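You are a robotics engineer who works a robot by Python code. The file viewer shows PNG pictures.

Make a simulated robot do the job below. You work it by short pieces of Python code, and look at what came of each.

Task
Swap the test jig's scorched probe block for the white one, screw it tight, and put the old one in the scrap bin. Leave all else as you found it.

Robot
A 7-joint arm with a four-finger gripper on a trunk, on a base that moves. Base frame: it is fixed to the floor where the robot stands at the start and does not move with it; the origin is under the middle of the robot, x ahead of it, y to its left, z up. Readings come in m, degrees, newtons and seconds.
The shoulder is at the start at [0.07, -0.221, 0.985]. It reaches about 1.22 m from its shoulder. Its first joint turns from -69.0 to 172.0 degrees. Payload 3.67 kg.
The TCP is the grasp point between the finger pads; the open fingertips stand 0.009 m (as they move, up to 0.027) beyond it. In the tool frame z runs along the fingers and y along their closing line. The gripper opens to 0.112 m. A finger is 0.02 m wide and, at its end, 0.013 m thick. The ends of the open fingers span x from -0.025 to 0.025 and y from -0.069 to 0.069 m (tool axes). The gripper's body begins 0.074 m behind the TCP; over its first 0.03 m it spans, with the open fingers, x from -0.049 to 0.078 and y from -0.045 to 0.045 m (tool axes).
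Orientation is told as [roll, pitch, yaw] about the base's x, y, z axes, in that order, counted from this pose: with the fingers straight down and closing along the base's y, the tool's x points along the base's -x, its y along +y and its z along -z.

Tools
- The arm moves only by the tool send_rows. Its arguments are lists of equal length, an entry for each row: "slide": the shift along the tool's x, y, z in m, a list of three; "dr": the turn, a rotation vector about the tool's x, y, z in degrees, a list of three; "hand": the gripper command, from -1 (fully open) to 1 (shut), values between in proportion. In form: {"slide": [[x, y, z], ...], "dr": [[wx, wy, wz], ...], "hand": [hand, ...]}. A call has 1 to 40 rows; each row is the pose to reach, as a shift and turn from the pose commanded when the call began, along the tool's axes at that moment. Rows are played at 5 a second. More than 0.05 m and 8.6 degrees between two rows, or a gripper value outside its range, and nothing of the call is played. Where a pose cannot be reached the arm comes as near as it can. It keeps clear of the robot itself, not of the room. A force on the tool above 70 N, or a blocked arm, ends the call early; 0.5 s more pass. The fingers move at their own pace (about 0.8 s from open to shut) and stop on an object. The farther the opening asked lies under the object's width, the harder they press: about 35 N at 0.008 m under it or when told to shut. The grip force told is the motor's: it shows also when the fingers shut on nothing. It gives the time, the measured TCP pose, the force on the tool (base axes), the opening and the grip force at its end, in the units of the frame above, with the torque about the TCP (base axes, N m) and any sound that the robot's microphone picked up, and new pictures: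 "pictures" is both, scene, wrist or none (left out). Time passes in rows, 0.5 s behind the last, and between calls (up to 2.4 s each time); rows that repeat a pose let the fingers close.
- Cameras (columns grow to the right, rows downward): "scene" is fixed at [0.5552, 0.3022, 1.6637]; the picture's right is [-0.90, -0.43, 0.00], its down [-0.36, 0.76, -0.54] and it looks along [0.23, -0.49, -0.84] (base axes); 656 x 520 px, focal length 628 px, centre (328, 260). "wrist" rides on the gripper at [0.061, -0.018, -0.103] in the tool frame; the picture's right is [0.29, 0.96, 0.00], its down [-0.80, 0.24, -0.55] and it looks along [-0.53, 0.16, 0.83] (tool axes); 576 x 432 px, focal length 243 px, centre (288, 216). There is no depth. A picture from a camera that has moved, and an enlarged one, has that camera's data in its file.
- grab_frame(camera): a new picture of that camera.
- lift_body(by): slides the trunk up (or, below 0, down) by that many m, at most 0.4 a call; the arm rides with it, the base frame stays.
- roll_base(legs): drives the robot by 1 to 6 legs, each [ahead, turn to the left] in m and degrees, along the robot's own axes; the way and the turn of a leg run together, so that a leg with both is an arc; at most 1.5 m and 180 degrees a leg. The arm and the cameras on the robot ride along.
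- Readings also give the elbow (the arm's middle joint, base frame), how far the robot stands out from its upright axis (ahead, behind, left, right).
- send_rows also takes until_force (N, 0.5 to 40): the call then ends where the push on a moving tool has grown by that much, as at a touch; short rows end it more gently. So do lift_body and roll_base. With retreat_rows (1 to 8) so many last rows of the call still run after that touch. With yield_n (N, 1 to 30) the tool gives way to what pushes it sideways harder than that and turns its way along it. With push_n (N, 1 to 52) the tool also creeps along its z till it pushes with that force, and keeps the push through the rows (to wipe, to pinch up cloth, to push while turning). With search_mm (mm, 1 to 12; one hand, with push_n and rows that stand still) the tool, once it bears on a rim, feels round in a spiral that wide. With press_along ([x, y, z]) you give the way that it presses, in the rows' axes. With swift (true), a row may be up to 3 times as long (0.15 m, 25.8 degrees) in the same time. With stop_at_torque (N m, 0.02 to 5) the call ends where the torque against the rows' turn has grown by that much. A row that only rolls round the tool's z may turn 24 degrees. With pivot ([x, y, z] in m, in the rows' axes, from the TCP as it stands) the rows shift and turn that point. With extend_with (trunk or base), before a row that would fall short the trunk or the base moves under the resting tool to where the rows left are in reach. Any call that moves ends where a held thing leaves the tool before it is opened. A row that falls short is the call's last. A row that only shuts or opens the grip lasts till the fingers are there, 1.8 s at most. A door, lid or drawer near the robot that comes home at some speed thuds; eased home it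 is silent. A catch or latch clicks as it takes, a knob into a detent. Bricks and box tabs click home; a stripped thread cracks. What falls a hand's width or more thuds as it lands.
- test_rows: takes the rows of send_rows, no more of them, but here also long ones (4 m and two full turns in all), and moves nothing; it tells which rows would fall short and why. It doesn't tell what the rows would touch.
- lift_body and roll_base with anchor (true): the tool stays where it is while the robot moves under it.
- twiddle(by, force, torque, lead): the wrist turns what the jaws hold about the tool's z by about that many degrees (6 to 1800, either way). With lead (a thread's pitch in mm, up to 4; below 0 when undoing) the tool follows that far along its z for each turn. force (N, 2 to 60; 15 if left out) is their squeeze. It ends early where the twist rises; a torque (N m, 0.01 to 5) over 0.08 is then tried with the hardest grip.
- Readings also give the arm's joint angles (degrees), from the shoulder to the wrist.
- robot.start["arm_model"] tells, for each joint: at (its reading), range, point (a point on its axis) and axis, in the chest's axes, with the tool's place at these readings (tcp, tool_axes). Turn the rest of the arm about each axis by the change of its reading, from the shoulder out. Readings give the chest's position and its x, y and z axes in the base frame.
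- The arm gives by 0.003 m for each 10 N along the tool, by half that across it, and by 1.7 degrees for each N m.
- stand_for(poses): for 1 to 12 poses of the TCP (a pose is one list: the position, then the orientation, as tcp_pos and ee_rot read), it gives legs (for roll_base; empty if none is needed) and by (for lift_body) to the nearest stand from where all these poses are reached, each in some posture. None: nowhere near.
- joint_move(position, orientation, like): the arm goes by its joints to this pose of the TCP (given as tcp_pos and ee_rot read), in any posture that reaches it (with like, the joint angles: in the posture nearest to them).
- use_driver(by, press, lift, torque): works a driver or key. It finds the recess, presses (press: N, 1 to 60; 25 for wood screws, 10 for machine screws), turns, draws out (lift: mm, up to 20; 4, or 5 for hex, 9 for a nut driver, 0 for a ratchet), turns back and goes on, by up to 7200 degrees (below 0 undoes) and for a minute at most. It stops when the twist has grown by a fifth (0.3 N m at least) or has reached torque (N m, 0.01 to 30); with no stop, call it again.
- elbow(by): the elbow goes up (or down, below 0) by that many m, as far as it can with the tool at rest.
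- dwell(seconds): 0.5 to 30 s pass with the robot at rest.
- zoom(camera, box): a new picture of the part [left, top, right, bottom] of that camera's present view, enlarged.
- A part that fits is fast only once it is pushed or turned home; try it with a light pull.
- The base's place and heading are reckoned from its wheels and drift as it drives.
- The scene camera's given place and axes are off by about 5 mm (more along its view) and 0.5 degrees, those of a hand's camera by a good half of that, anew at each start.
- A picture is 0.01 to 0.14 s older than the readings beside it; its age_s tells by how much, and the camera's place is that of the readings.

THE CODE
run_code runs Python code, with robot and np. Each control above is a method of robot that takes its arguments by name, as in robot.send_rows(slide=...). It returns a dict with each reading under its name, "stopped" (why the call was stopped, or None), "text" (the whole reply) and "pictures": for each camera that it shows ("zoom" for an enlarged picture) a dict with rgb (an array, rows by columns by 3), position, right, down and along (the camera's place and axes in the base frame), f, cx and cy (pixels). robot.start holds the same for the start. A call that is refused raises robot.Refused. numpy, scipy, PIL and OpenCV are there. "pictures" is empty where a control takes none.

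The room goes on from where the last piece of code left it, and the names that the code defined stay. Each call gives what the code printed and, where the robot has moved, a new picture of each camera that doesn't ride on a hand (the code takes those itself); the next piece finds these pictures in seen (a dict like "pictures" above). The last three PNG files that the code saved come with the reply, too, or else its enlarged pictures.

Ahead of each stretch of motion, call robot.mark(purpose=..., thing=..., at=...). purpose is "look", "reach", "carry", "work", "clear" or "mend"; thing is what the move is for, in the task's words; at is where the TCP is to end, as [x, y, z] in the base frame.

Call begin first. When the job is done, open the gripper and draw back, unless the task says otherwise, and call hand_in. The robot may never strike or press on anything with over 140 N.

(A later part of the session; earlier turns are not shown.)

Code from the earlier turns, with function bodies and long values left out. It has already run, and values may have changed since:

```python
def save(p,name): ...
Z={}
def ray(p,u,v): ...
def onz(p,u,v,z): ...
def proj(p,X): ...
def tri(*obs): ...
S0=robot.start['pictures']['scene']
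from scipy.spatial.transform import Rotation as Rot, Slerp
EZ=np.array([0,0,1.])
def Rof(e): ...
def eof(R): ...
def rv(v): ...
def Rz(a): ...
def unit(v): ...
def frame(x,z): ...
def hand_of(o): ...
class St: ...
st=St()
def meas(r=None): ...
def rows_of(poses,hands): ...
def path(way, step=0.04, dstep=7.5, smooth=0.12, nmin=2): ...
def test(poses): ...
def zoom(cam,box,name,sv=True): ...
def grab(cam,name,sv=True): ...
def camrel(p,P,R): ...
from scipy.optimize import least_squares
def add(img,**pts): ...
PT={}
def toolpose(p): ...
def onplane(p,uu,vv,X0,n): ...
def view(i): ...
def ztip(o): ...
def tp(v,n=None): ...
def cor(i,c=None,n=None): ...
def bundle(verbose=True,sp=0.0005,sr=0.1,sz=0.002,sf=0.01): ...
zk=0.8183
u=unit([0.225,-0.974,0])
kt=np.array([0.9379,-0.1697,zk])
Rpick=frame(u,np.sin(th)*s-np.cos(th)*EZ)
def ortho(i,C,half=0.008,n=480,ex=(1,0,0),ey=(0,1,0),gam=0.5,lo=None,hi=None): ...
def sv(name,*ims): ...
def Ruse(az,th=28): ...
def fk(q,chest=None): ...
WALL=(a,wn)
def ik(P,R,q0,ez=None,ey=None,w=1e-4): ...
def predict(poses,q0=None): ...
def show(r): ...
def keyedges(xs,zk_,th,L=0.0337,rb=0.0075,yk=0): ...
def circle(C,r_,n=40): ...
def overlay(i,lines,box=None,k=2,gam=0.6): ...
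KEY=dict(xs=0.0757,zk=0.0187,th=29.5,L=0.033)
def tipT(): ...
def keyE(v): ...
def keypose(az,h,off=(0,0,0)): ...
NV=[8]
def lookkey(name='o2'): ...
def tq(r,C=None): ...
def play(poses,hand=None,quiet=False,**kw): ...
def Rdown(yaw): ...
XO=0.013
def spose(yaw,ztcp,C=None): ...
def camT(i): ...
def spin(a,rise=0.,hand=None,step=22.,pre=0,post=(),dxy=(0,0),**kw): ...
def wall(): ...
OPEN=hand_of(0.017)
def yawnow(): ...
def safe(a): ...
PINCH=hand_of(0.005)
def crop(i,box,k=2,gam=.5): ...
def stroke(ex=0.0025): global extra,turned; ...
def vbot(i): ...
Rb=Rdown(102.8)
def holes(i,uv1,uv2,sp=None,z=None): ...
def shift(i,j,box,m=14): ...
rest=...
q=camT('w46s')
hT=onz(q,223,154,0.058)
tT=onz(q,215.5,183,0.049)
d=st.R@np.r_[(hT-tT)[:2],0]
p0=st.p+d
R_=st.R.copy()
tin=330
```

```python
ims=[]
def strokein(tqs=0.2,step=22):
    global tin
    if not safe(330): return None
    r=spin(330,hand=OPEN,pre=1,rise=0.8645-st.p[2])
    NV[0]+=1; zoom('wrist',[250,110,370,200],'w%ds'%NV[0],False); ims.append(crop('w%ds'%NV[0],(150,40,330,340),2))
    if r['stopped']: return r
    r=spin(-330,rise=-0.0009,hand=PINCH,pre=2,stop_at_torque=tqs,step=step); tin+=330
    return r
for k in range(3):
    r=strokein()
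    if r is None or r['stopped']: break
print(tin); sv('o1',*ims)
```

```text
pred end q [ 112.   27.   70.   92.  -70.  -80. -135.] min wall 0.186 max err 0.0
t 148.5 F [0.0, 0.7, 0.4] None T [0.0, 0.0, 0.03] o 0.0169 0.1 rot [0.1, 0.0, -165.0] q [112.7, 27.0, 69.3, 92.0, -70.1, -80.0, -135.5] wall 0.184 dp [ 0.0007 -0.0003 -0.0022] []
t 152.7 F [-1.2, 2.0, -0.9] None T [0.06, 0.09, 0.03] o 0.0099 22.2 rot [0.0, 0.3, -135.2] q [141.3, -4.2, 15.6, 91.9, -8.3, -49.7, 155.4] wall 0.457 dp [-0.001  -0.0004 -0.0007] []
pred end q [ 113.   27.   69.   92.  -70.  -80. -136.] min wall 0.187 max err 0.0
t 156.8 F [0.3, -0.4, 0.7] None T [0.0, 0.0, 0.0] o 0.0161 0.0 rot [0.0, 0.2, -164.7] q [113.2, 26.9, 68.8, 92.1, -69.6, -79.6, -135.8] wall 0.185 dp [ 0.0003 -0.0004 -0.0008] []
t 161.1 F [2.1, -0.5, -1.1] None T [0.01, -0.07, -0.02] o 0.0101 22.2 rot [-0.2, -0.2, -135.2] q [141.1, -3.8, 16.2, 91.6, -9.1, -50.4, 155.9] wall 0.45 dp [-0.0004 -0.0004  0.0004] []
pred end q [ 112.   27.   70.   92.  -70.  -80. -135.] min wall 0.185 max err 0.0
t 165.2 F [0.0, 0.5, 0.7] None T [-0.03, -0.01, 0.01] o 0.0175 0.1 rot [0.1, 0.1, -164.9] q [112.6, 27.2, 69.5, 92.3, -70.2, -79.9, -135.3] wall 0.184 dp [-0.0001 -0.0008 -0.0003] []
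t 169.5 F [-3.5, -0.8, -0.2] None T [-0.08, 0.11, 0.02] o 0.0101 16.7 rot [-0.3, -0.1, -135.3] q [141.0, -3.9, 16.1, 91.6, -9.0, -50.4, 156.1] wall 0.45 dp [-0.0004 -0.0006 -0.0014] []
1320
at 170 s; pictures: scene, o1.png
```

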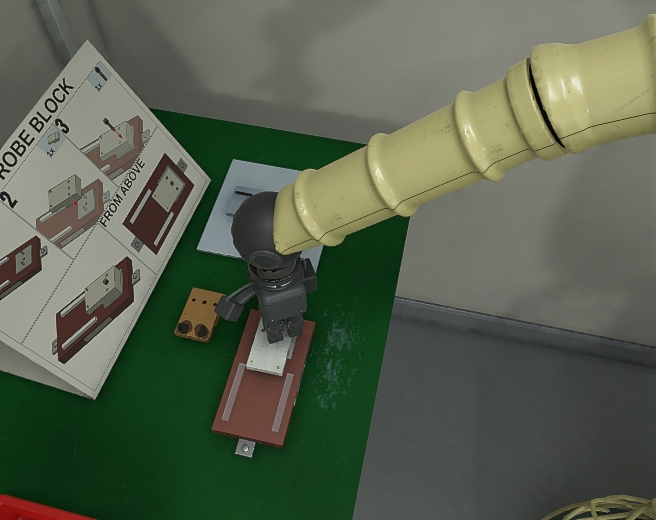

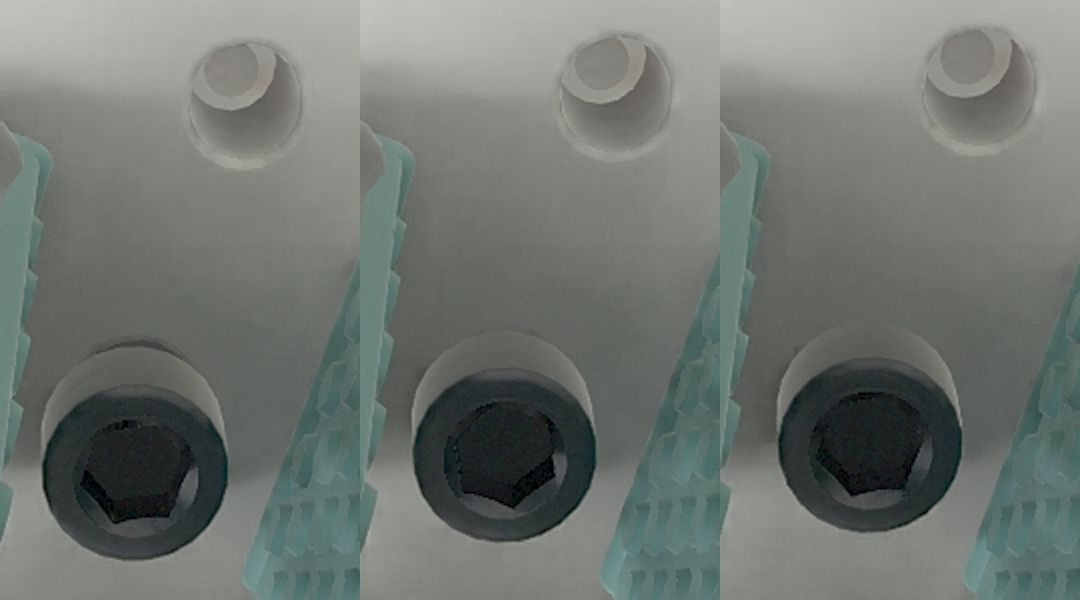

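```python
ims=[]
for k in range(3):
    r=strokein(0.13)
    if r is None or r['stopped'] or r['wrist_torque'][2]>0.1: break
print(tin); sv('o1',*ims); NV[0]+=1; zoom('wrist',[250,110,370,200],'w%ds'%NV[0]); tq(r)
```

```text
pred end q [ 112.   27.   70.   92.  -70.  -80. -135.] min wall 0.185 max err 0.0
t 173.5 F [1.8, 0.2, -0.2] None T [0.05, -0.02, -0.02] o 0.0163 0.1 rot [-0.1, 0.0, -164.8] q [112.9, 27.1, 69.1, 92.1, -69.7, -79.8, -135.6] wall 0.184 dp [ 0.0002  0.0001 -0.0008] []
t 177.7 F [-2.9, -3.1, 1.6] None T [-0.06, 0.02, 0.02] o 0.0088 19.3 rot [-0.1, 0.1, -135.2] q [141.2, -4.1, 15.7, 91.8, -8.4, -50.0, 155.5] wall 0.457 dp [-0.0007  0.      0.0008] []
pred end q [ 113.   27.   69.   92.  -70.  -80. -135.] min wall 0.186 max err 0.0
t 182.2 F [-0.4, 0.9, 0.0] None T [-0.05, 0.01, -0.01] o 0.0171 0.0 rot [0.0, 0.0, -164.9] q [113.0, 26.9, 69.0, 92.1, -69.8, -79.8, -135.5] wall 0.188 dp [-0.0002 -0.0006  0.0004] []
STOPPED stopped in row 15: the torque grew by the amount asked; the commanded pose is now the measured one
t 185.8 F [-3.1, -3.7, 0.5] None T [-0.08, 0.09, 0.11] o 0.0091 15.3 rot [0.1, 0.4, -40.7] q [132.3, 11.0, 34.6, 88.4, -37.5, -58.9, 80.8] wall 0.321 dp [0. 0. 0.] []
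1980
F [-3.1 -3.7  0.5] Ftool [-0.0591 -4.8257 -0.5088] T about screw [-0.0018  0.0162  0.0487] az 139.3
at 186 s; pictures: scene, o1.png, w54s.png
```

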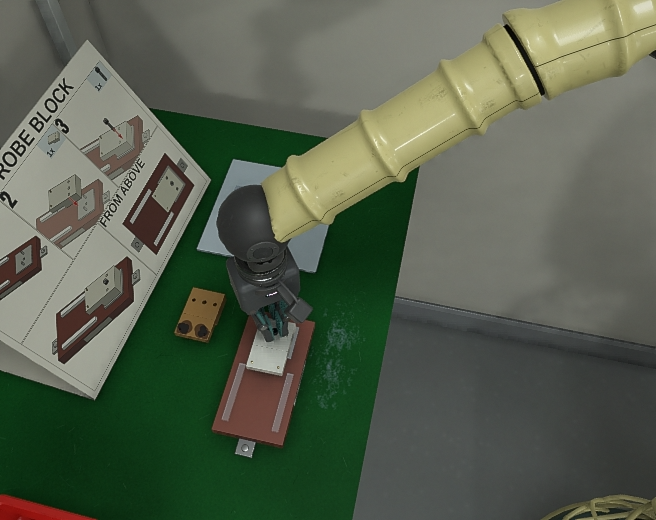

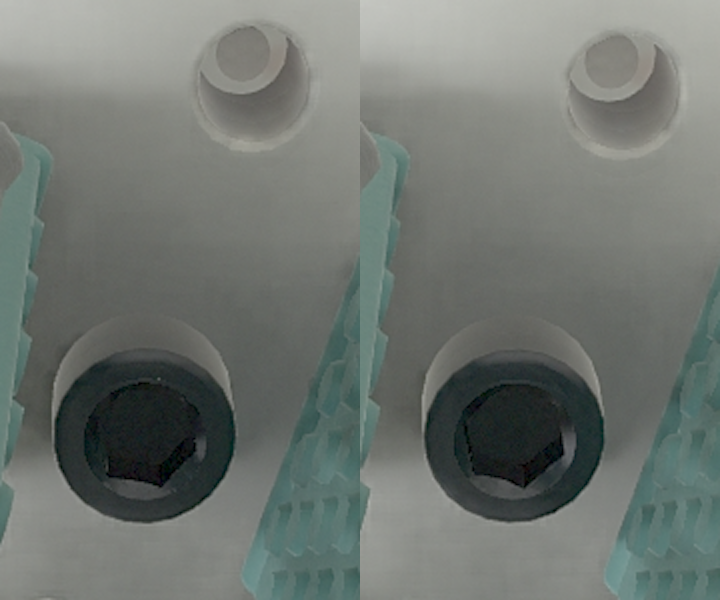

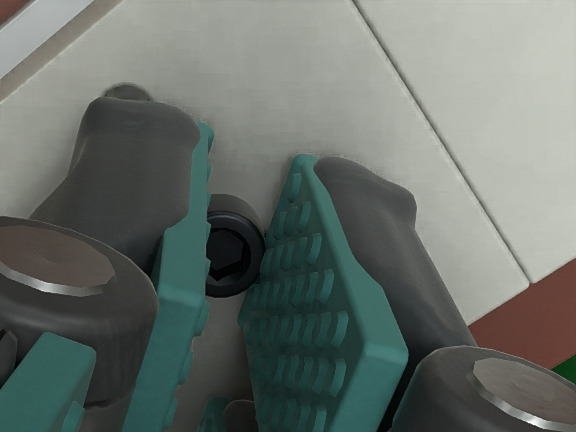

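```python
R_=Rdown(-40.7); R_=meas(r)[1]; st.R=R_; st.p=np.array([0.7995,-0.0326,0.8636])-R_[:,0]*XO; print(st.p,r['tcp_pos'])
r=spin(-90,rise=-0.0002,hand=hand_of(0.002),pre=1,step=8,dxy=(-0.0004,-0.0005),stop_at_torque=0.15); tq(r)
NV[0]+=1; zoom('wrist',[250,110,370,200],'w%ds'%NV[0],False); sv('o1',*[crop('w%ds'%k,(160,170,300,320),3) for k in (NV[0]-1,NV[0])])
```

```text
[ 0.8094 -0.0411  0.8635] [0.8091, -0.0406, 0.8636]
STOPPED stopped in row 12: the torque grew by the amount asked; the commanded pose is now the measured one
t 193.5 F [-0.7, -2.0, -0.3] None T [0.01, 0.02, 0.08] o 0.0088 33.1 rot [-0.4, 0.6, -106.2] q [139.0, 1.5, 21.3, 91.0, -18.3, -51.8, 133.4] wall 0.404 dp [0. 0. 0.] []
F [-0.7 -2.  -0.3] Ftool [-2.1189 -0.1123  0.2786] T about screw [0.0598 0.0028 0.0782] az 73.8
at 193 s; pictures: scene, o1.png
```

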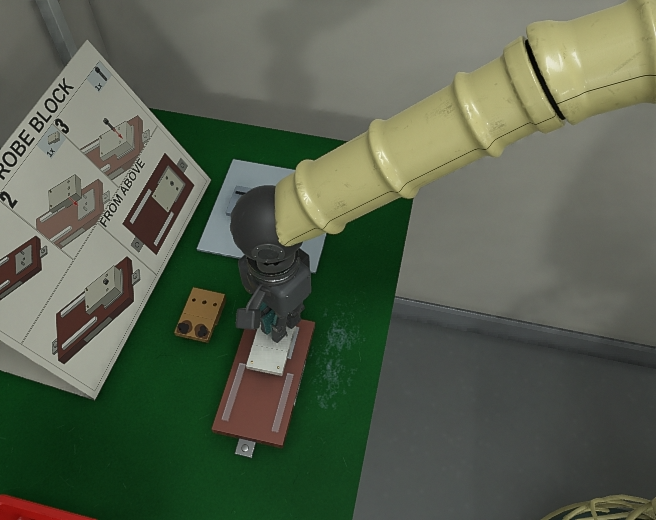

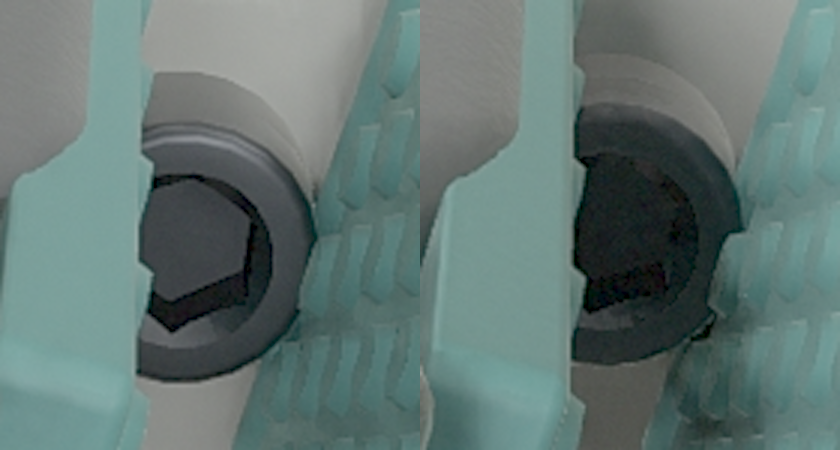

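```python
r=spin(-25,step=8,post=[st.h]*0,stop_at_torque=0.5); tq(r)
NV[0]+=1; zoom('wrist',[250,110,370,200],'w%ds'%NV[0],False); sv('o1',*[crop('w%ds'%k,(160,170,300,320),3,.4) for k in (NV[0]-1,NV[0])])
```

```text
t 194.8 F [-2.7, 1.8, -0.2] None T [0.07, 0.07, 0.13] o 0.01 35.5 rot [-0.8, 0.3, -131.1] q [140.7, -2.6, 17.0, 91.6, -10.3, -50.5, 152.6] wall 0.439 dp [ 0.0006  0.0013 -0.0006] []
F [-2.7  1.8 -0.2] Ftool [-0.4195 -3.2148  0.2427] T about screw [0.0318 0.0081 0.0886] az 48.9
at 195 s; pictures: scene, o1.png
```

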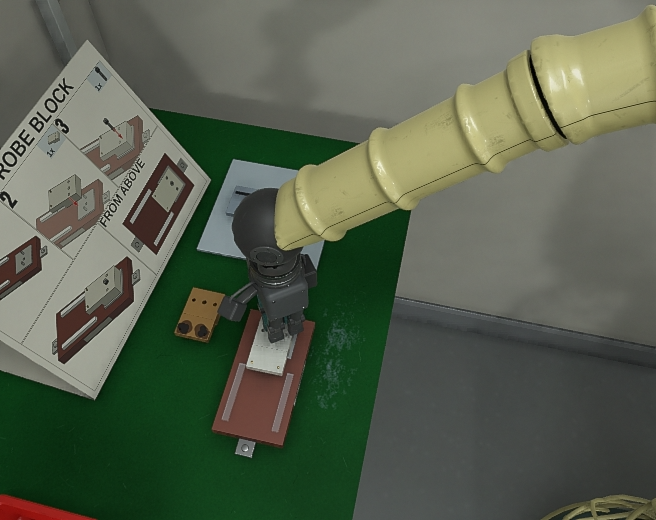

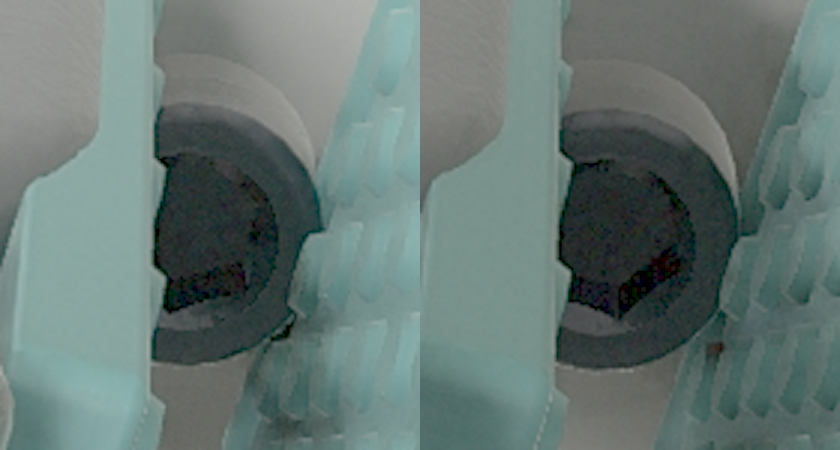

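```python
robot.mark(purpose='clear',thing='screw',at=(st.p+[0,0,0.07]).tolist())
pp=[(st.p.copy(),st.R.copy())]+path([(st.p+[0,0,0.03],st.R),(st.p+[0.015,-0.02,0.075],st.R)],step=0.03)
r=play(pp,hand=[hand_of(0.016)]*len(pp),quiet=True)
kt2=kt-u*0.007; kg=kt2+u*0.023
q0=np.array(st.last['joint angles']); h2=kg-Rpick[:,2]*0.10
q1,e=ik(h2,Rpick,np.array([140,3,5,90,-3,-22,-100.])); print(q1,e)
ok=True
for a in np.linspace(0,1,9):
    p,R,pts,_=fk(q0*(1-a)+q1*a); print(p,(p+R@[0.1,-0.02,-0.1]).round(3),round((pts[3]-WALL[0])@WALL[1],3)); ok&=p[2]>0.89 and p[0]<0.95
if ok:
    robot.mark(purpose='reach',thing='hex key',at=(kg-Rpick[:,2]*0.019).tolist())
    r=robot.joint_move(position=h2.tolist(),orientation=eof(Rpick).tolist(),like=q1.tolist()); st.last=r; st.p,st.R=h2,Rpick.copy(); show(r)
    zoom('wrist',[235,0,415,200],'w60k'); zoom('scene',[260,318,290,346],'s60screw',False); NV[0]=60
    sv('hex',ortho('s0screw',PT['scr'],lo=5,hi=70,gam=.8),ortho('s60screw',PT['scr'],lo=5,hi=70,gam=.8))
```

```text
[ 143.0331    4.4833    5.29     91.8151   -2.8984  -27.0685 -100.6207] 3.8769011554763835e-07
[ 0.8061 -0.0621  0.9388] [0.857 0.026 1.039] 0.431
[ 0.8191 -0.0753  0.9331] [0.815 0.023 1.036] 0.424
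[ 0.8319 -0.0894  0.9281] [ 0.773 -0.006  1.027] 0.417
[ 0.8445 -0.1045  0.9235] [ 0.744 -0.058  1.013] 0.41
[ 0.8567 -0.1206  0.9196] [ 0.737 -0.124  0.997] 0.403
[ 0.8685 -0.1376  0.9162] [ 0.756 -0.192  0.985] 0.396
[ 0.8798 -0.1557  0.9132] [ 0.796 -0.249  0.982] 0.389
[ 0.8904 -0.1747  0.9108] [ 0.848 -0.286  0.99 ] 0.382
[ 0.9003 -0.1948  0.9089] [ 0.899 -0.298  1.008] 0.375
{'stopped': None, 'time_s': 203.3, 'tcp_pos': [0.9, -0.1961, 0.9083], 'ee_rot': [-24.9, -0.2, 102.9], 'ft_force': [-0.6, -0.5, 0.5], 'wrist_torque': [0.0, -0.01, 0.02], 'opening': 0.0155, 'grip_force': 0.0, 'joint angles': [142.9, 4.6, 5.4, 91.6, -3.1, -27.3, -100.3], 'elbow': [0.4114, -0.2593, 1.3769], 'stops so far': 1} wall 0.374
at 203 s; pictures: scene, w60k.png, hex.png
```

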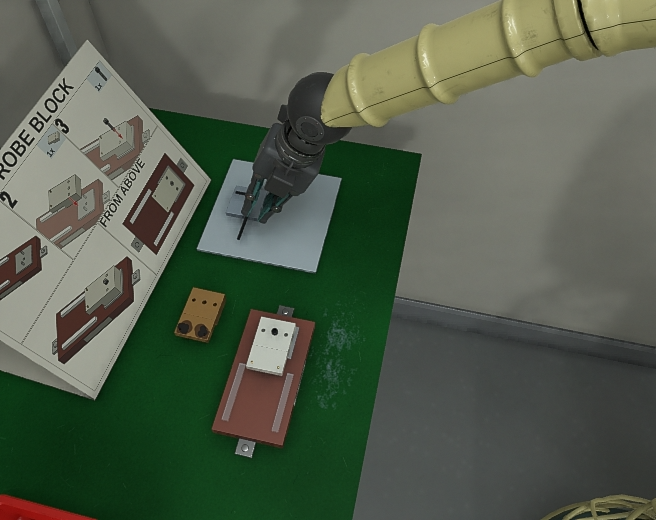

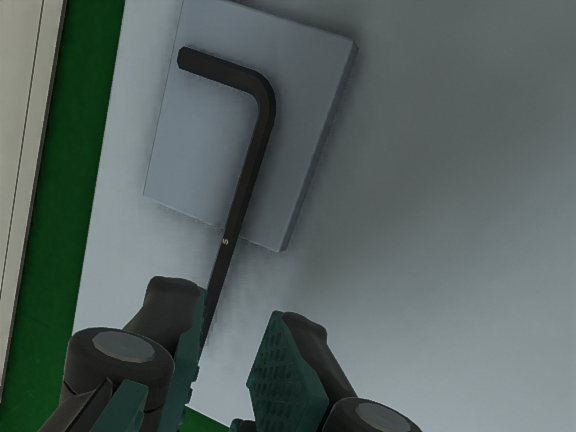

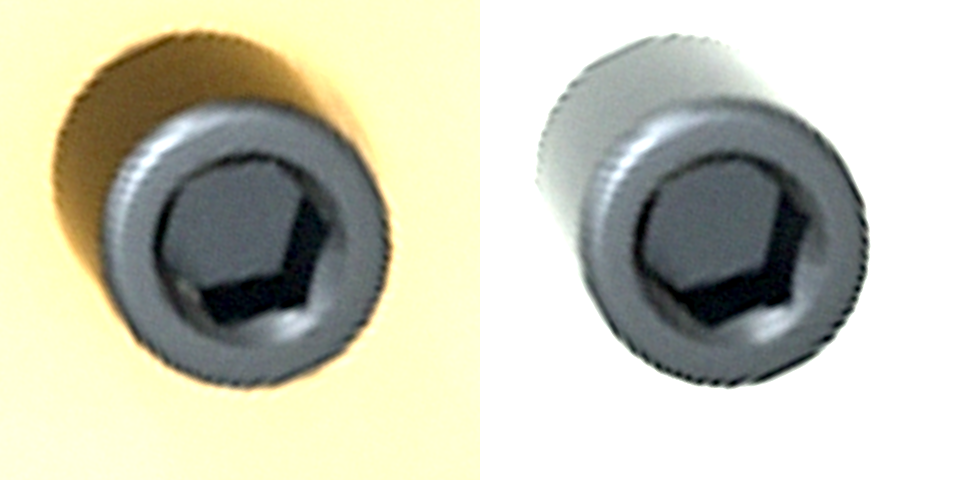

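```python
zoom('scene',[275,355,335,412],'s60lab',False)
q=cor('s0jig'); jB=onz(q,541,135,PT['jA'][2]); ub=Rb[:,0]; sb=np.cross(EZ,ub); print(jB)
C=onplane(cor('s60lab'),*proj(Z['s60lab'],onz(S0,300,383,0.81)),jB,sb); print(C)
im=ortho('s60lab',C,half=0.045,n=900,ex=ub,ey=EZ,gam=.7,hi=160)[330:570]; sv('lab',im)
q=cor('w60k'); print(onz(q,225,241.5,PT['k5'][2])-PT['k5'],onz(q,281,251.5,PT['pC'][2])-PT['pC'],onz(q,143,195,PT['pD'][2])-PT['pD'],onz(q,353,40,PT['pB'][2])-PT['pB'], tp('60')[0]-st.p)
print(unit(onz(q,262,135,zk)-onz(q,211,300,zk)))
```

```text
[ 0.7594 -0.0825  0.8149]
[0.7385 0.0096 0.8028]
[-0.0018  0.0072  0.    ] [-0.0003  0.0002  0.    ] [-0.      0.0001  0.    ] [0.0001 0.0006 0.    ] [ 0.0006  0.0001 -0.0002]
[ 0.2121 -0.9772  0.    ]
at 203 s; pictures: lab.png
```

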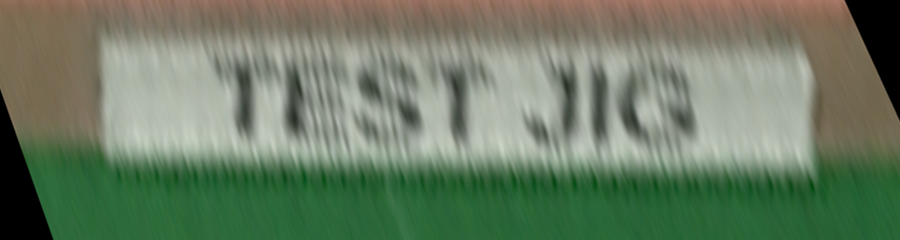

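```python
y=Rpick[:,1]; z=Rpick[:,2]
pp=path([(kg-y*0.0006-z*0.031,Rpick)],step=0.025); predict(pp)
r=play(pp,hand=hand_of(0.0095),quiet=True)
zoom('wrist',[235,100,355,190],'w61f'); print(r['opening'],shift('w3f','w61f',(400,170,520,225)))
```

```text
pred end q [ 136.    4.    6.   88.   -3.  -24. -100.] min wall 0.37 max err 0.0
0.0095 (array([7.15, 3.95]), np.float32(0.9154044))
at 205 s; pictures: scene, w61f.png
```

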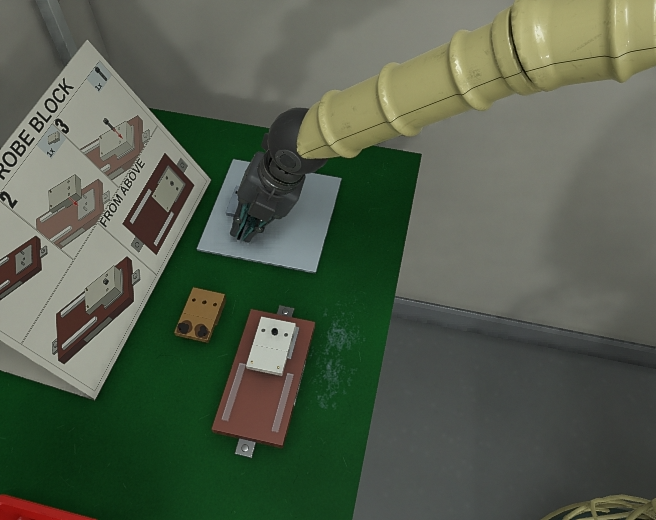

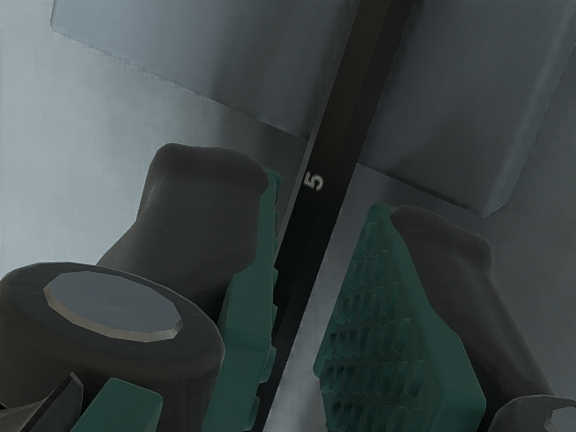

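```python
r=play([(kg-y*0.0009-z*d,Rpick) for d in (0.027,0.023,0.0208,0.0195,0.0185)],until_force=3,quiet=True)
pg=st.p+y*0.001
r=play([(pg,Rpick)]*3,hand=[1,1,1]); KEYHOME=(pg.copy(),Rpick.copy())
zoom('wrist',[200,0,440,180],'w62k'); NV[0]=62
KEY.update(xs=0.0682,zk=0.0183,th=27.5)
pu,Ru=keypose(199,0.012)
sl=Slerp([0,1],Rot.from_matrix([Rpick,Ru]))
way=[(st.p+[0,0,0.045],Rpick),(st.p*0.7+pu*0.3+[0,0,0.075],sl(0.3).as_matrix()),(st.p*0.15+pu*0.85+[0,0,0.045],sl(0.85).as_matrix()),(pu,Ru)]
pp=path(way,step=0.025,smooth=0.05)
o=predict(pp)
for (p,R),x in zip(pp,o): print(p+R@tipT(),x[0].round(0),round(x[1],3))
test(pp); o2=predict([keypose(a,-0.003) for a in range(199,160,-5)],o[-1][0])
```

```text
{'stopped': None, 'time_s': 206.8, 'tcp_pos': [0.9335, -0.1869, 0.8359], 'ee_rot': [-24.9, 0.1, 102.9], 'ft_force': [0.5, -0.2, 1.9], 'mean force': [0.28, 0.41, 2.01], 'wrist_torque': [-0.06, -0.07, 0.02], 'opening': 0.0055, 'grip_force': 32.9, 'joint angles': [135.3, 3.4, 5.4, 87.4, -2.4, -23.6, -100.8], 'elbow': [0.4632, -0.2478, 1.3291], "joints allow a turn about the tool's z of": [150.0, -110.0], 'stops so far': 1} wall 0.373
pred end q [123.   8.  13.  70.  44. -81. -34.] min wall 0.325 max err 0.0
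[ 0.9888 -0.2444  0.829 ] [ 136.    4.    6.   87.   -2.  -25. -101.] 0.372
[ 0.9886 -0.2437  0.8498] [ 137.    4.    6.   87.   -2.  -26. -101.] 0.375
[ 0.9833 -0.24    0.8626] [138.   3.   6.  85.  -1. -31. -99.] 0.379
[ 0.9727 -0.2326  0.8659] [138.   3.   6.  82.   2. -38. -95.] 0.383
[ 0.9612 -0.2238  0.869 ] [137.   2.   6.  80.   4. -45. -91.] 0.386
[ 0.949  -0.2141  0.8729] [136.   2.   6.  77.   7. -51. -87.] 0.387
[ 0.9364 -0.2036  0.8762] [136.   2.   6.  74.   9. -57. -83.] 0.387
[ 0.9233 -0.1921  0.8756] [134.   2.   6.  71.  12. -63. -78.] 0.385
[ 0.91   -0.1798  0.8723] [133.   2.   7.  69.  14. -67. -74.] 0.382
[ 0.8965 -0.1666  0.8699] [132.   2.   7.  68.  17. -71. -69.] 0.378
[ 0.8832 -0.1527  0.8686] [131.   3.   8.  66.  20. -75. -65.] 0.373
[ 0.87   -0.138   0.8683] [129.   3.   8.  65.  23. -78. -60.] 0.368
[ 0.8572 -0.1227  0.869 ] [128.   4.   9.  65.  26. -80. -55.] 0.362
[ 0.8448 -0.1068  0.8708] [127.   5.  10.  64.  29. -82. -50.] 0.356
[ 0.8331 -0.0904  0.8736] [127.   5.  10.  65.  32. -83. -46.] 0.35
[ 0.8221 -0.0737  0.8738] [126.   6.  11.  66.  36. -83. -41.] 0.343
[ 0.8119 -0.0567  0.8669] [125.   7.  12.  67.  39. -82. -38.] 0.336
[ 0.8035 -0.0412  0.858 ] [124.   7.  13.  69.  43. -81. -35.] 0.329
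[ 0.7993 -0.0326  0.8534] [123.   8.  13.  70.  44. -81. -34.] 0.325
every row is in reach
pred end q [133.  16.  12.  94.  64. -47. -38.] min wall 0.271 max err 0.0
at 207 s; pictures: scene, w62k.png
```

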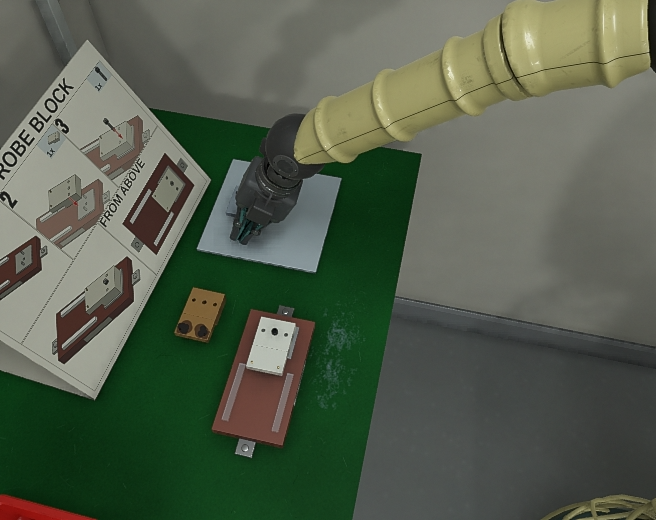

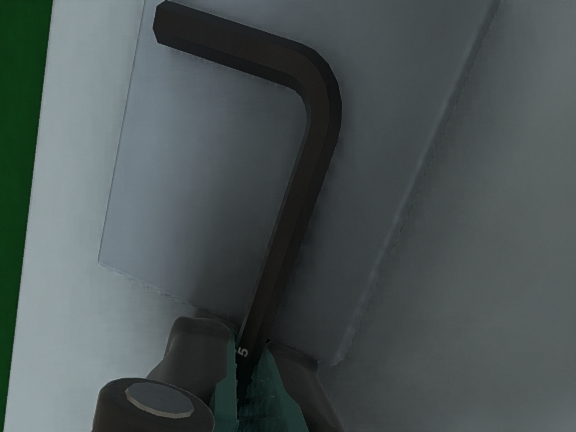

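```python
robot.mark(purpose='carry',thing='hex key into the screw head',at=keypose(199,-0.003)[0].tolist())
r=play(pp)
def lookkey(name='o2'):
    NV[0]+=1; v=str(NV[0])
    zoom('wrist',[220,0,360,105],'w%sk'%v,False); zoom('scene',[235,285,305,355],'s%sk'%v,False); cor('w%sk'%v)
    E=[st.p+e@st.R.T for e in keyedges(KEY['xs'],KEY['zk'],KEY['th'],KEY['L'])]
    sv('o1',overlay('w%sk'%v,keyE(v),k=1),overlay('w%sk'%v,[],k=1))
    sv(name,overlay('s%sk'%v,E+[circle(PT['scr'],0.005)],(260,180,440,400),3),overlay('s%sk'%v,[],(260,180,440,400),3))
    P,R=tp(v); print('view',v,'tip by cam',P+R@tipT()-PT['scr'],eof(R),'cmd',st.p+st.R@tipT()-PT['scr'])
lookkey()
```

```text
{'stopped': None, 'time_s': 211.0, 'tcp_pos': [0.8691, -0.0261, 0.8956], 'ee_rot': [62.4, 0.2, 18.9], 'ft_force': [-0.3, -0.2, -0.1], 'wrist_torque': [0.01, -0.01, 0.0], 'opening': 0.0055, 'grip_force': 32.8, 'joint angles': [123.2, 8.0, 13.5, 69.8, 44.0, -80.4, -33.3], 'elbow': [0.5208, -0.2855, 1.2383], "joints allow a turn about the tool's z of": [210.0, -180.0], 'stops so far': 1} wall 0.324
view 63 tip by cam [-0.0002 -0.0012  0.0128] [62.3383  0.1073 18.9361] cmd [0.    0.    0.012]
at 211 s; pictures: scene, o1.png, o2.png
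```

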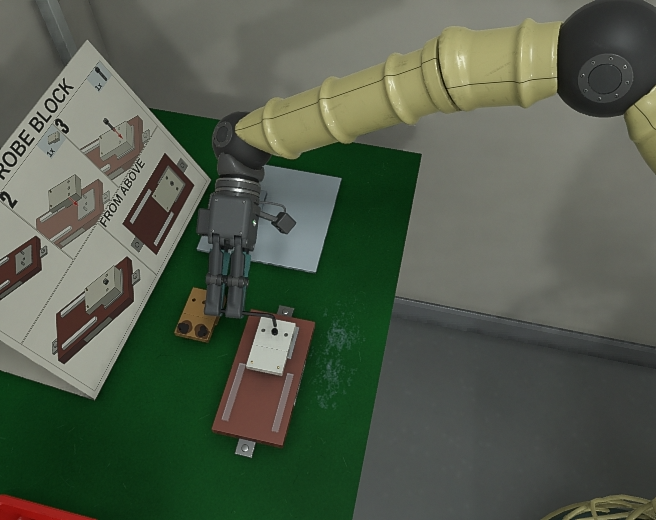

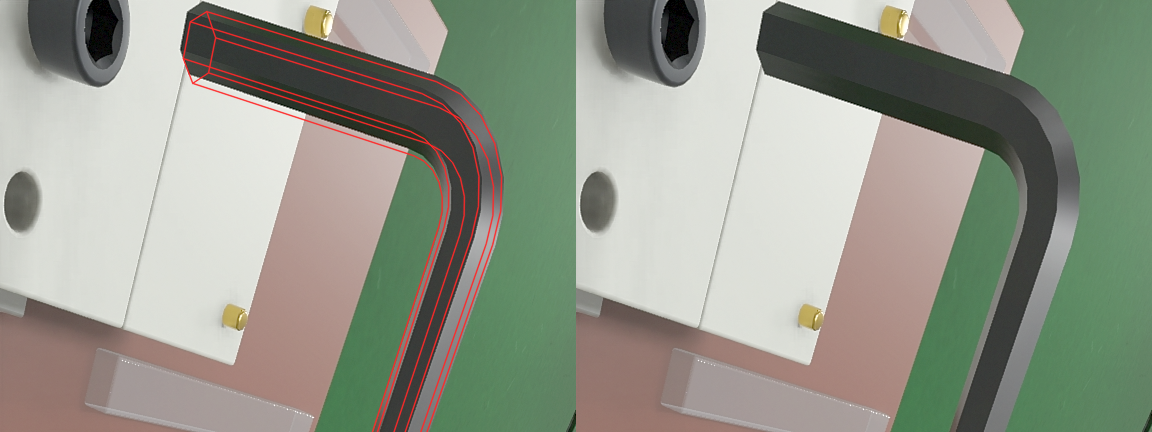

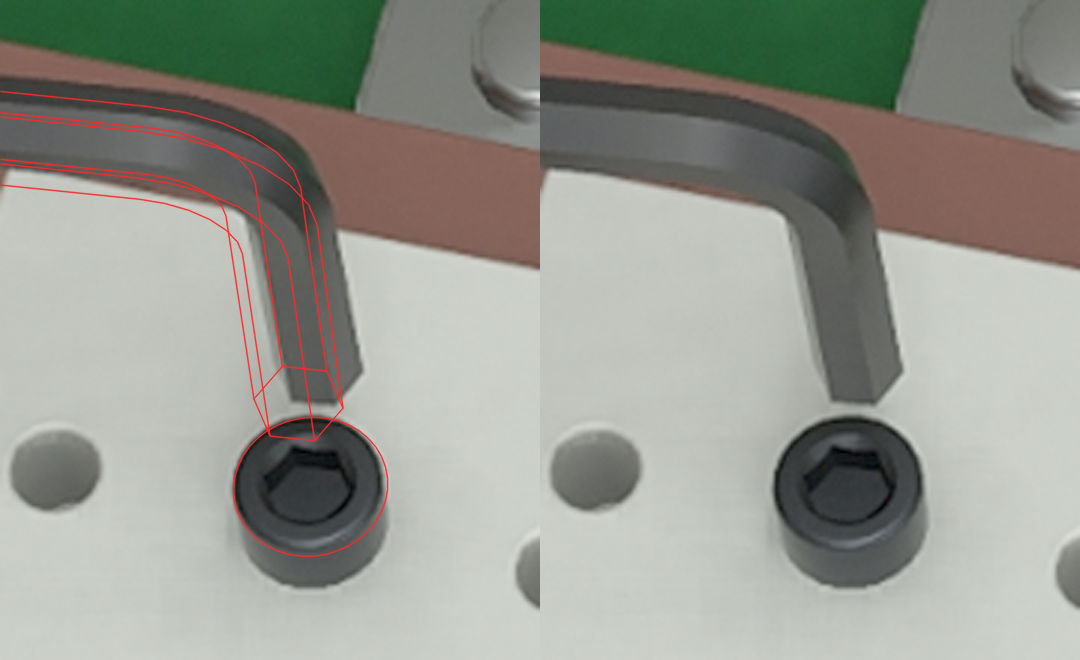

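```python
def c2z(x,y,box=(260,180),k=3): return ((x+.5)/k-.5+box[0],(y+.5)/k-.5+box[1])
qs,qw=cor('s63k'),cor('w63k')
T_,e1=tri((qs,*c2z(318.5,367)),(qw,195,37.5)); S_,e2=tri((qs,*c2z(309.5,485)),(qw,101,27)); print(T_,e1,S_,e2,T_-S_,S_-PT['scr'])
def fitres(x):
    P=st.p+x[:3]; R=tp('63')[1]; t=np.radians(x[4]); tip=np.array([x[3],-0.033*np.cos(t),x[5]+0.033*np.sin(t)]); qT=camT('w63k')
    mid=np.array([0.055,0,x[5]]); m0=proj(qs,st.p+st.R@np.array([0.055,0,KEY['zk']]))
    return np.r_[proj(qs,P+R@tip)-c2z(318.5+1.5,367+2),proj(qT,tip)-(195,37.5),proj(qT,R.T@(PT['scr']-P))-(101,27),(proj(qs,P+R@mid)-m0)[1]+16/3,x[:3]/0.0015,(x[5]-0.0183)/0.0005]
sol=least_squares(fitres,[0,0,0,0.069,27,0.0183],x_scale='jac'); print(sol.x,sol.fun)
```

```text
[ 0.799  -0.0351  0.8543] [4.2347448850645826e-05, 4.2347448850872966e-05] [ 0.7994 -0.0326  0.8414] [2.4657538731839265e-05, 2.4657538731726684e-05] [-0.0004 -0.0025  0.0129] [ 0.0001 -0.      0.    ]
[-0.0003 -0.001   0.0006  0.0687 25.4773  0.0183] [ 0.3044  0.3598 -0.3446  0.0723  0.0462 -0.1504 -0.2604 -0.2085 -0.6881
  0.4269 -0.0871]
at 211 s; pictures: none, as the robot has not moved
```

```python
KEY.update(xs=0.0687,th=25.5); off=np.array([0.0003,0.001,-0.0006])
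r=play([keypose(199,h,off) for h in (0.008,0.004,0.002)],quiet=True); lookkey()
```

```text
view 64 tip by cam [0.0012 0.0007 0.0008] [64.4707 -0.0467 19.0238] cmd [0.0003 0.001  0.0014]
at 212 s; pictures: scene, o1.png, o2.png
```

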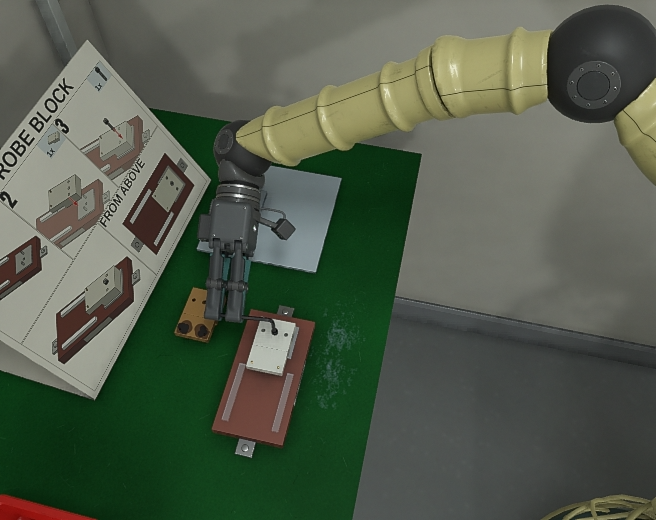

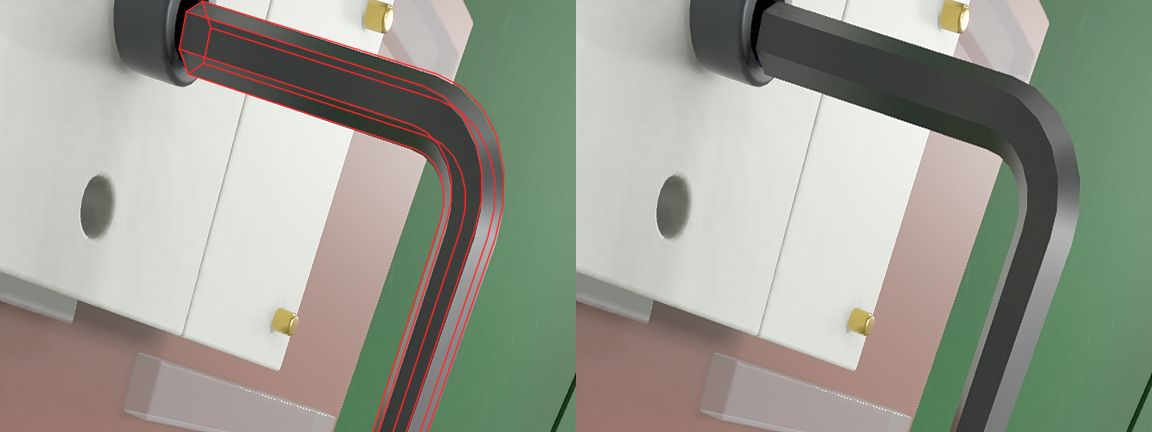

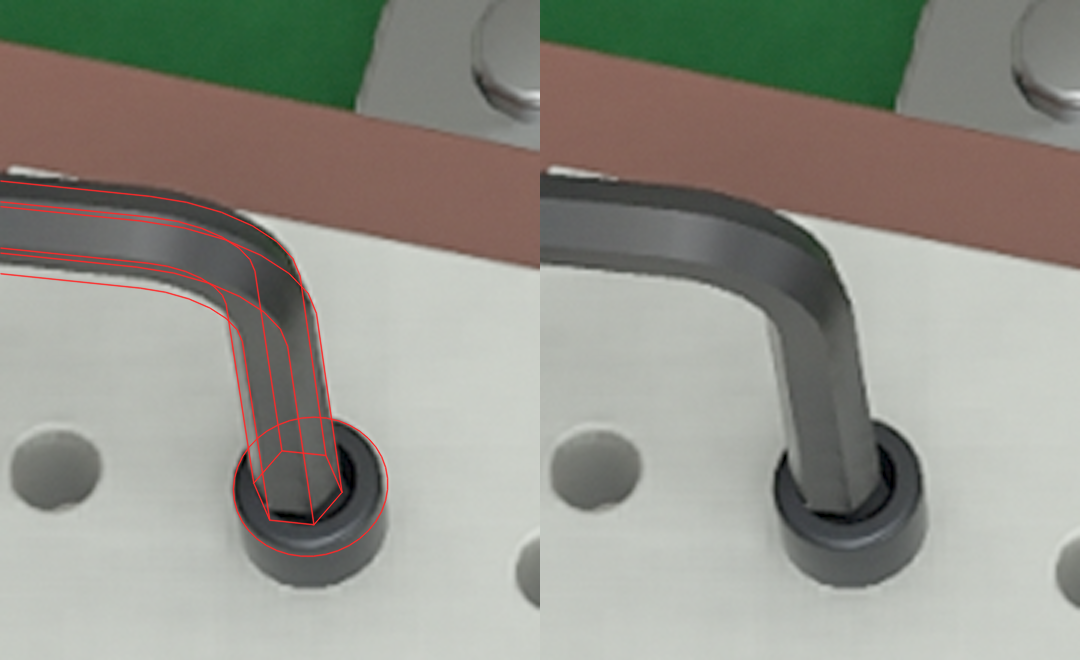

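```python
off=np.array([-0.0004,0.0007,0.0])
r=play([keypose(199,h,off) for h in (0.0012,0.0004,-0.0005,-0.0015,-0.0025,-0.0035,-0.0045)],until_force=5); tq(r); lookkey()
```

```text
STOPPED stopped in row 7: the force on the tool changed by as much as was asked; the commanded pose now lies on the row's line, as far along as the tool got
{'stopped': "stopped in row 7: the force on the tool changed by as much as was asked; the commanded pose now lies on the row's line, as far along as the tool got", 'time_s': 214.1, 'tcp_pos': [0.8694, -0.0255, 0.8797], 'ee_rot': [64.2, 0.0, 19.1], 'ft_force': [1.1, -0.2, 0.9], 'wrist_torque': [-0.03, 0.01, 0.12], 'opening': 0.0055, 'grip_force': 33.1, 'joint angles': [121.5, 8.2, 13.7, 69.3, 45.2, -80.9, -34.8], 'elbow': [0.5248, -0.2861, 1.2253], "joints allow a turn about the tool's z of": [210.0, -180.0], 'stops so far': 1, 'stopped in row 7': "the force on the tool changed by as much as was asked; the commanded pose now lies on the row's line, as far along as the tool got"} wall 0.322
F [ 1.1 -0.2  0.9] Ftool [-0.974   0.5714 -0.8859] T about screw [-0.016  -0.011   0.0982] az 199.1
view 65 tip by cam [ 0.0006 -0.0006 -0.0016] [64.3572 -0.0832 19.0368] cmd [-0.0004  0.0007 -0.0026]
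at 214 s; pictures: scene, o1.png, o2.png
```

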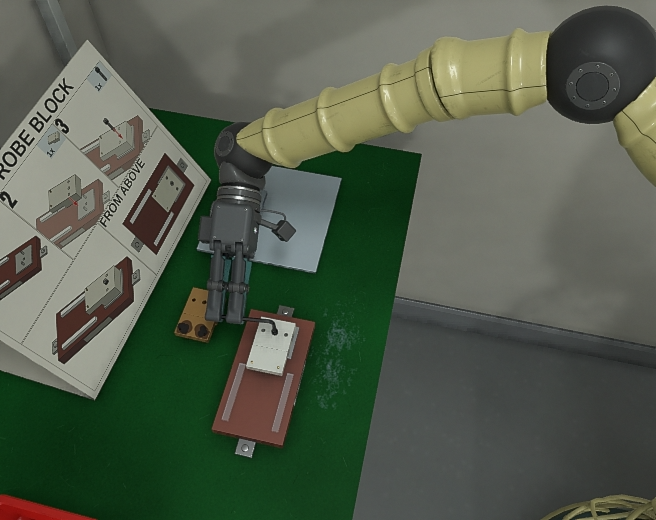

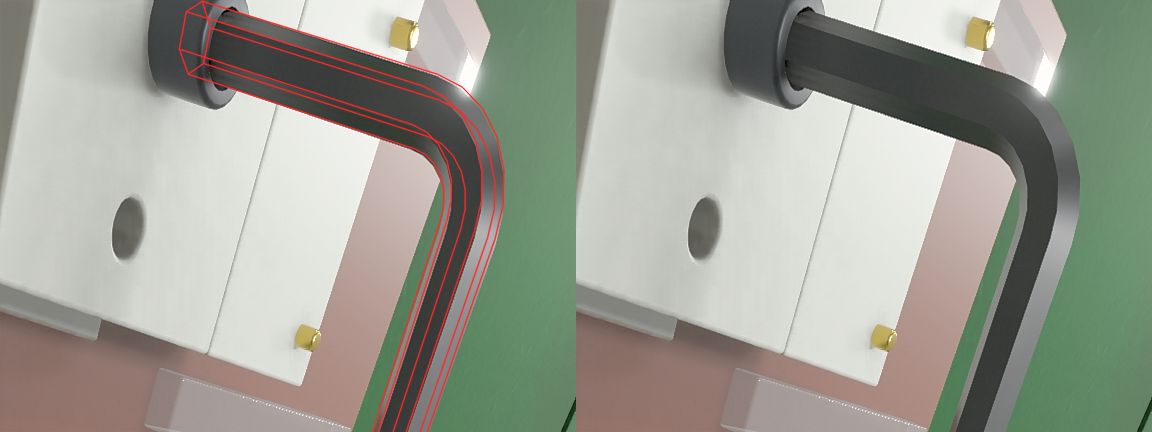

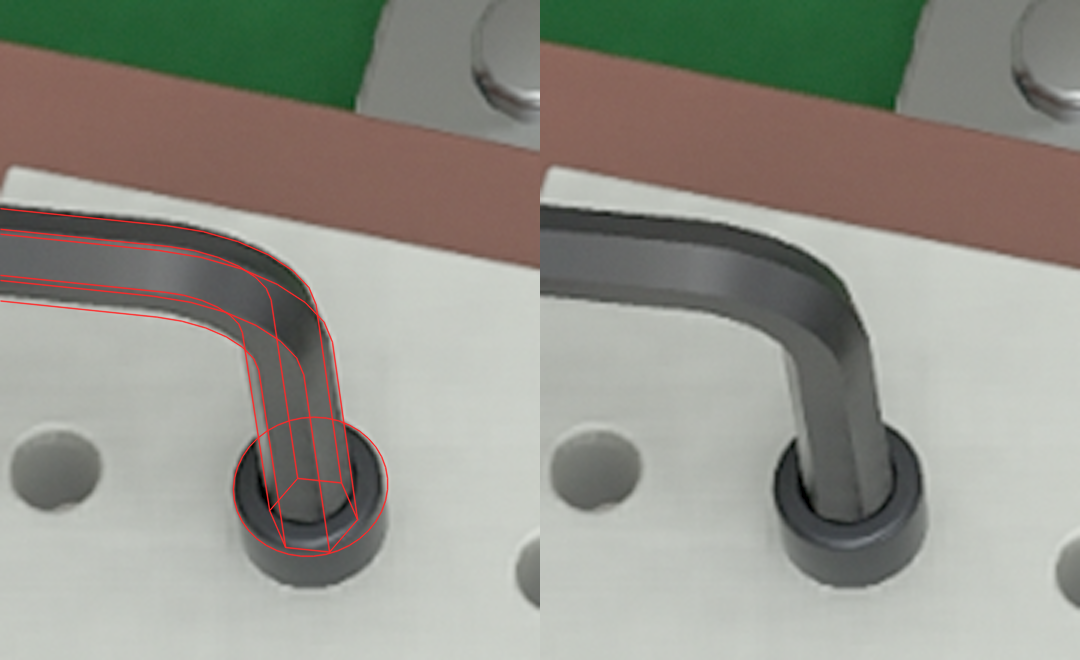

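```python
robot.mark(purpose='work',thing='tighten the screw with the hex key',at=keypose(180,-0.0037,off)[0].tolist())
AZ=[199]
def tighten(a1,h=-0.0037):
    n=int(np.ceil(abs(AZ[0]-a1)/1.5)); pp=[keypose(a,h,off) for a in np.linspace(AZ[0],a1,n+1)[1:]]; AZ[0]=a1
    r=play(pp,quiet=True); print([k+str(r[k]) for k in r if k not in('stopped','text','time_s','tcp_pos','ee_rot','ft_force','wrist_torque','opening','grip_force','joint angles','elbow','trunk travel left (down, up)','robot x, y, heading','stands out','chest position','chest axes','pictures','stops so far',"joints allow a turn about the tool's z of")],r['opening'],r['wrist_torque'],wall()); return tq(r)
for a in (194,191,188):
    T=tighten(a)
    if T[2]>0.6: break
lookkey()
```

```text
[] 0.0055 [-0.05, 0.2, 0.17] 0.311
F [ 1.5 -1.5  3.2] Ftool [-1.0663  2.0975 -3.0337] T about screw [0.0084 0.0299 0.0629] az 194.3
[] 0.0055 [0.07, 0.16, -0.01] 0.306
F [3.4 0.6 3.7] Ftool [-3.4324  3.3307 -1.6539] T about screw [0.0366 0.0232 0.0429] az 191.2
[] 0.0055 [0.07, 0.07, 0.2] 0.3
F [2.8 1.6 3.8] Ftool [-3.0057  3.9359 -0.5606] T about screw [-0.0174 -0.0901  0.3319] az 188.5
view 66 tip by cam [ 0.0005  0.0008 -0.0019] [64.7144 -0.135   8.5007] cmd [-0.0004  0.0007 -0.0037]
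at 217 s; pictures: scene, o1.png, o2.png
```

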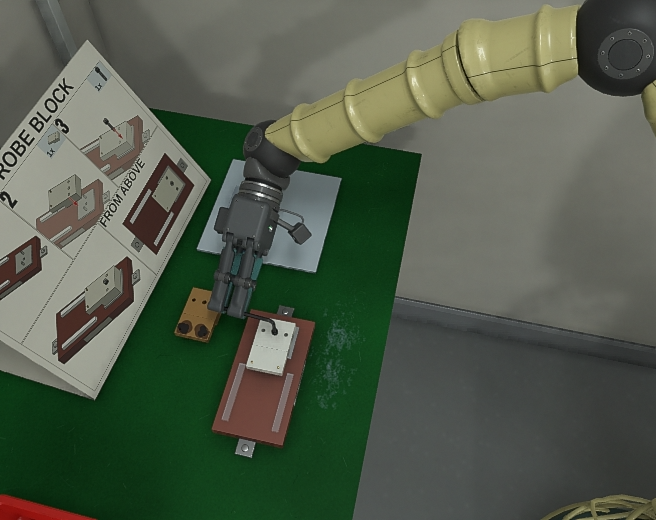

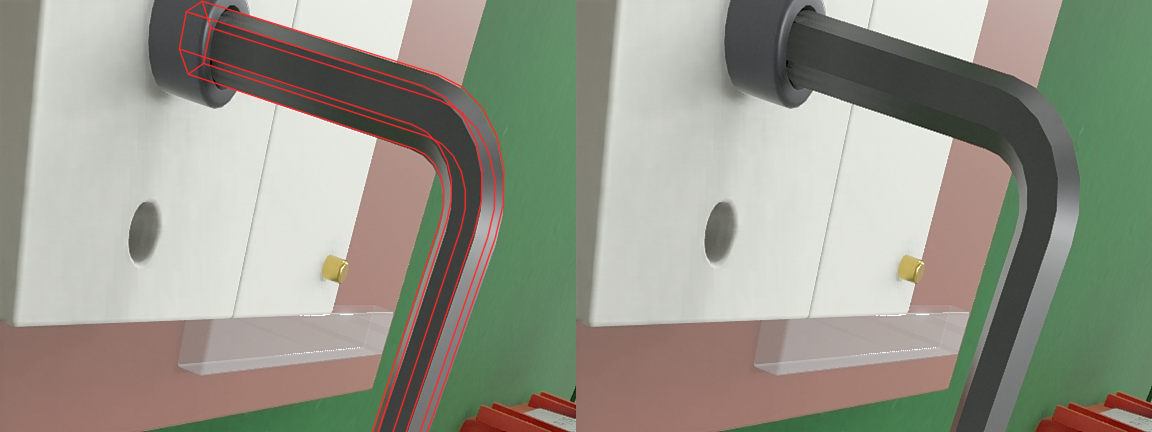

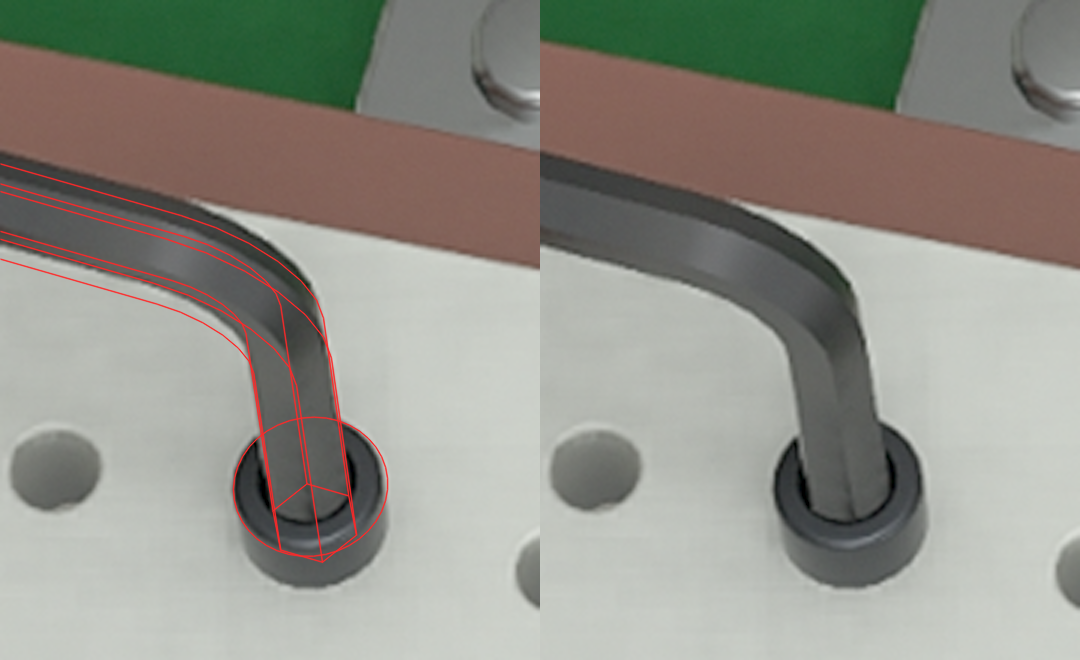

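```python
off=np.array([0.0,0.0007,0.0])
for a in (186,184,182):
    T=tighten(a)
    if T[2]>0.9: break
lookkey()
```

```text
[] 0.0055 [0.03, 0.16, 0.3] 0.297
F [0.2 0.8 4.7] Ftool [-0.2811  4.5774 -1.3186] T about screw [-0.0351 -0.1664  0.3583] az 186.5
[] 0.0055 [-0.01, -0.01, 0.31] 0.292
F [-2.   0.8  1.4] Ftool [1.9311 1.6741 0.2617] T about screw [-0.0546 -0.1817  0.3444] az 184.5
[] 0.0055 [0.01, 0.13, 0.26] 0.289
F [-1.3  0.3  4.1] Ftool [ 1.2935  3.8561 -1.431 ] T about screw [-0.0544 -0.1987  0.2636] az 182.4
view 67 tip by cam [ 0.0008  0.0008 -0.0029] [64.7265  0.0896  2.3336] cmd [ 0.      0.0007 -0.0037]
at 219 s; pictures: scene, o1.png, o2.png
```

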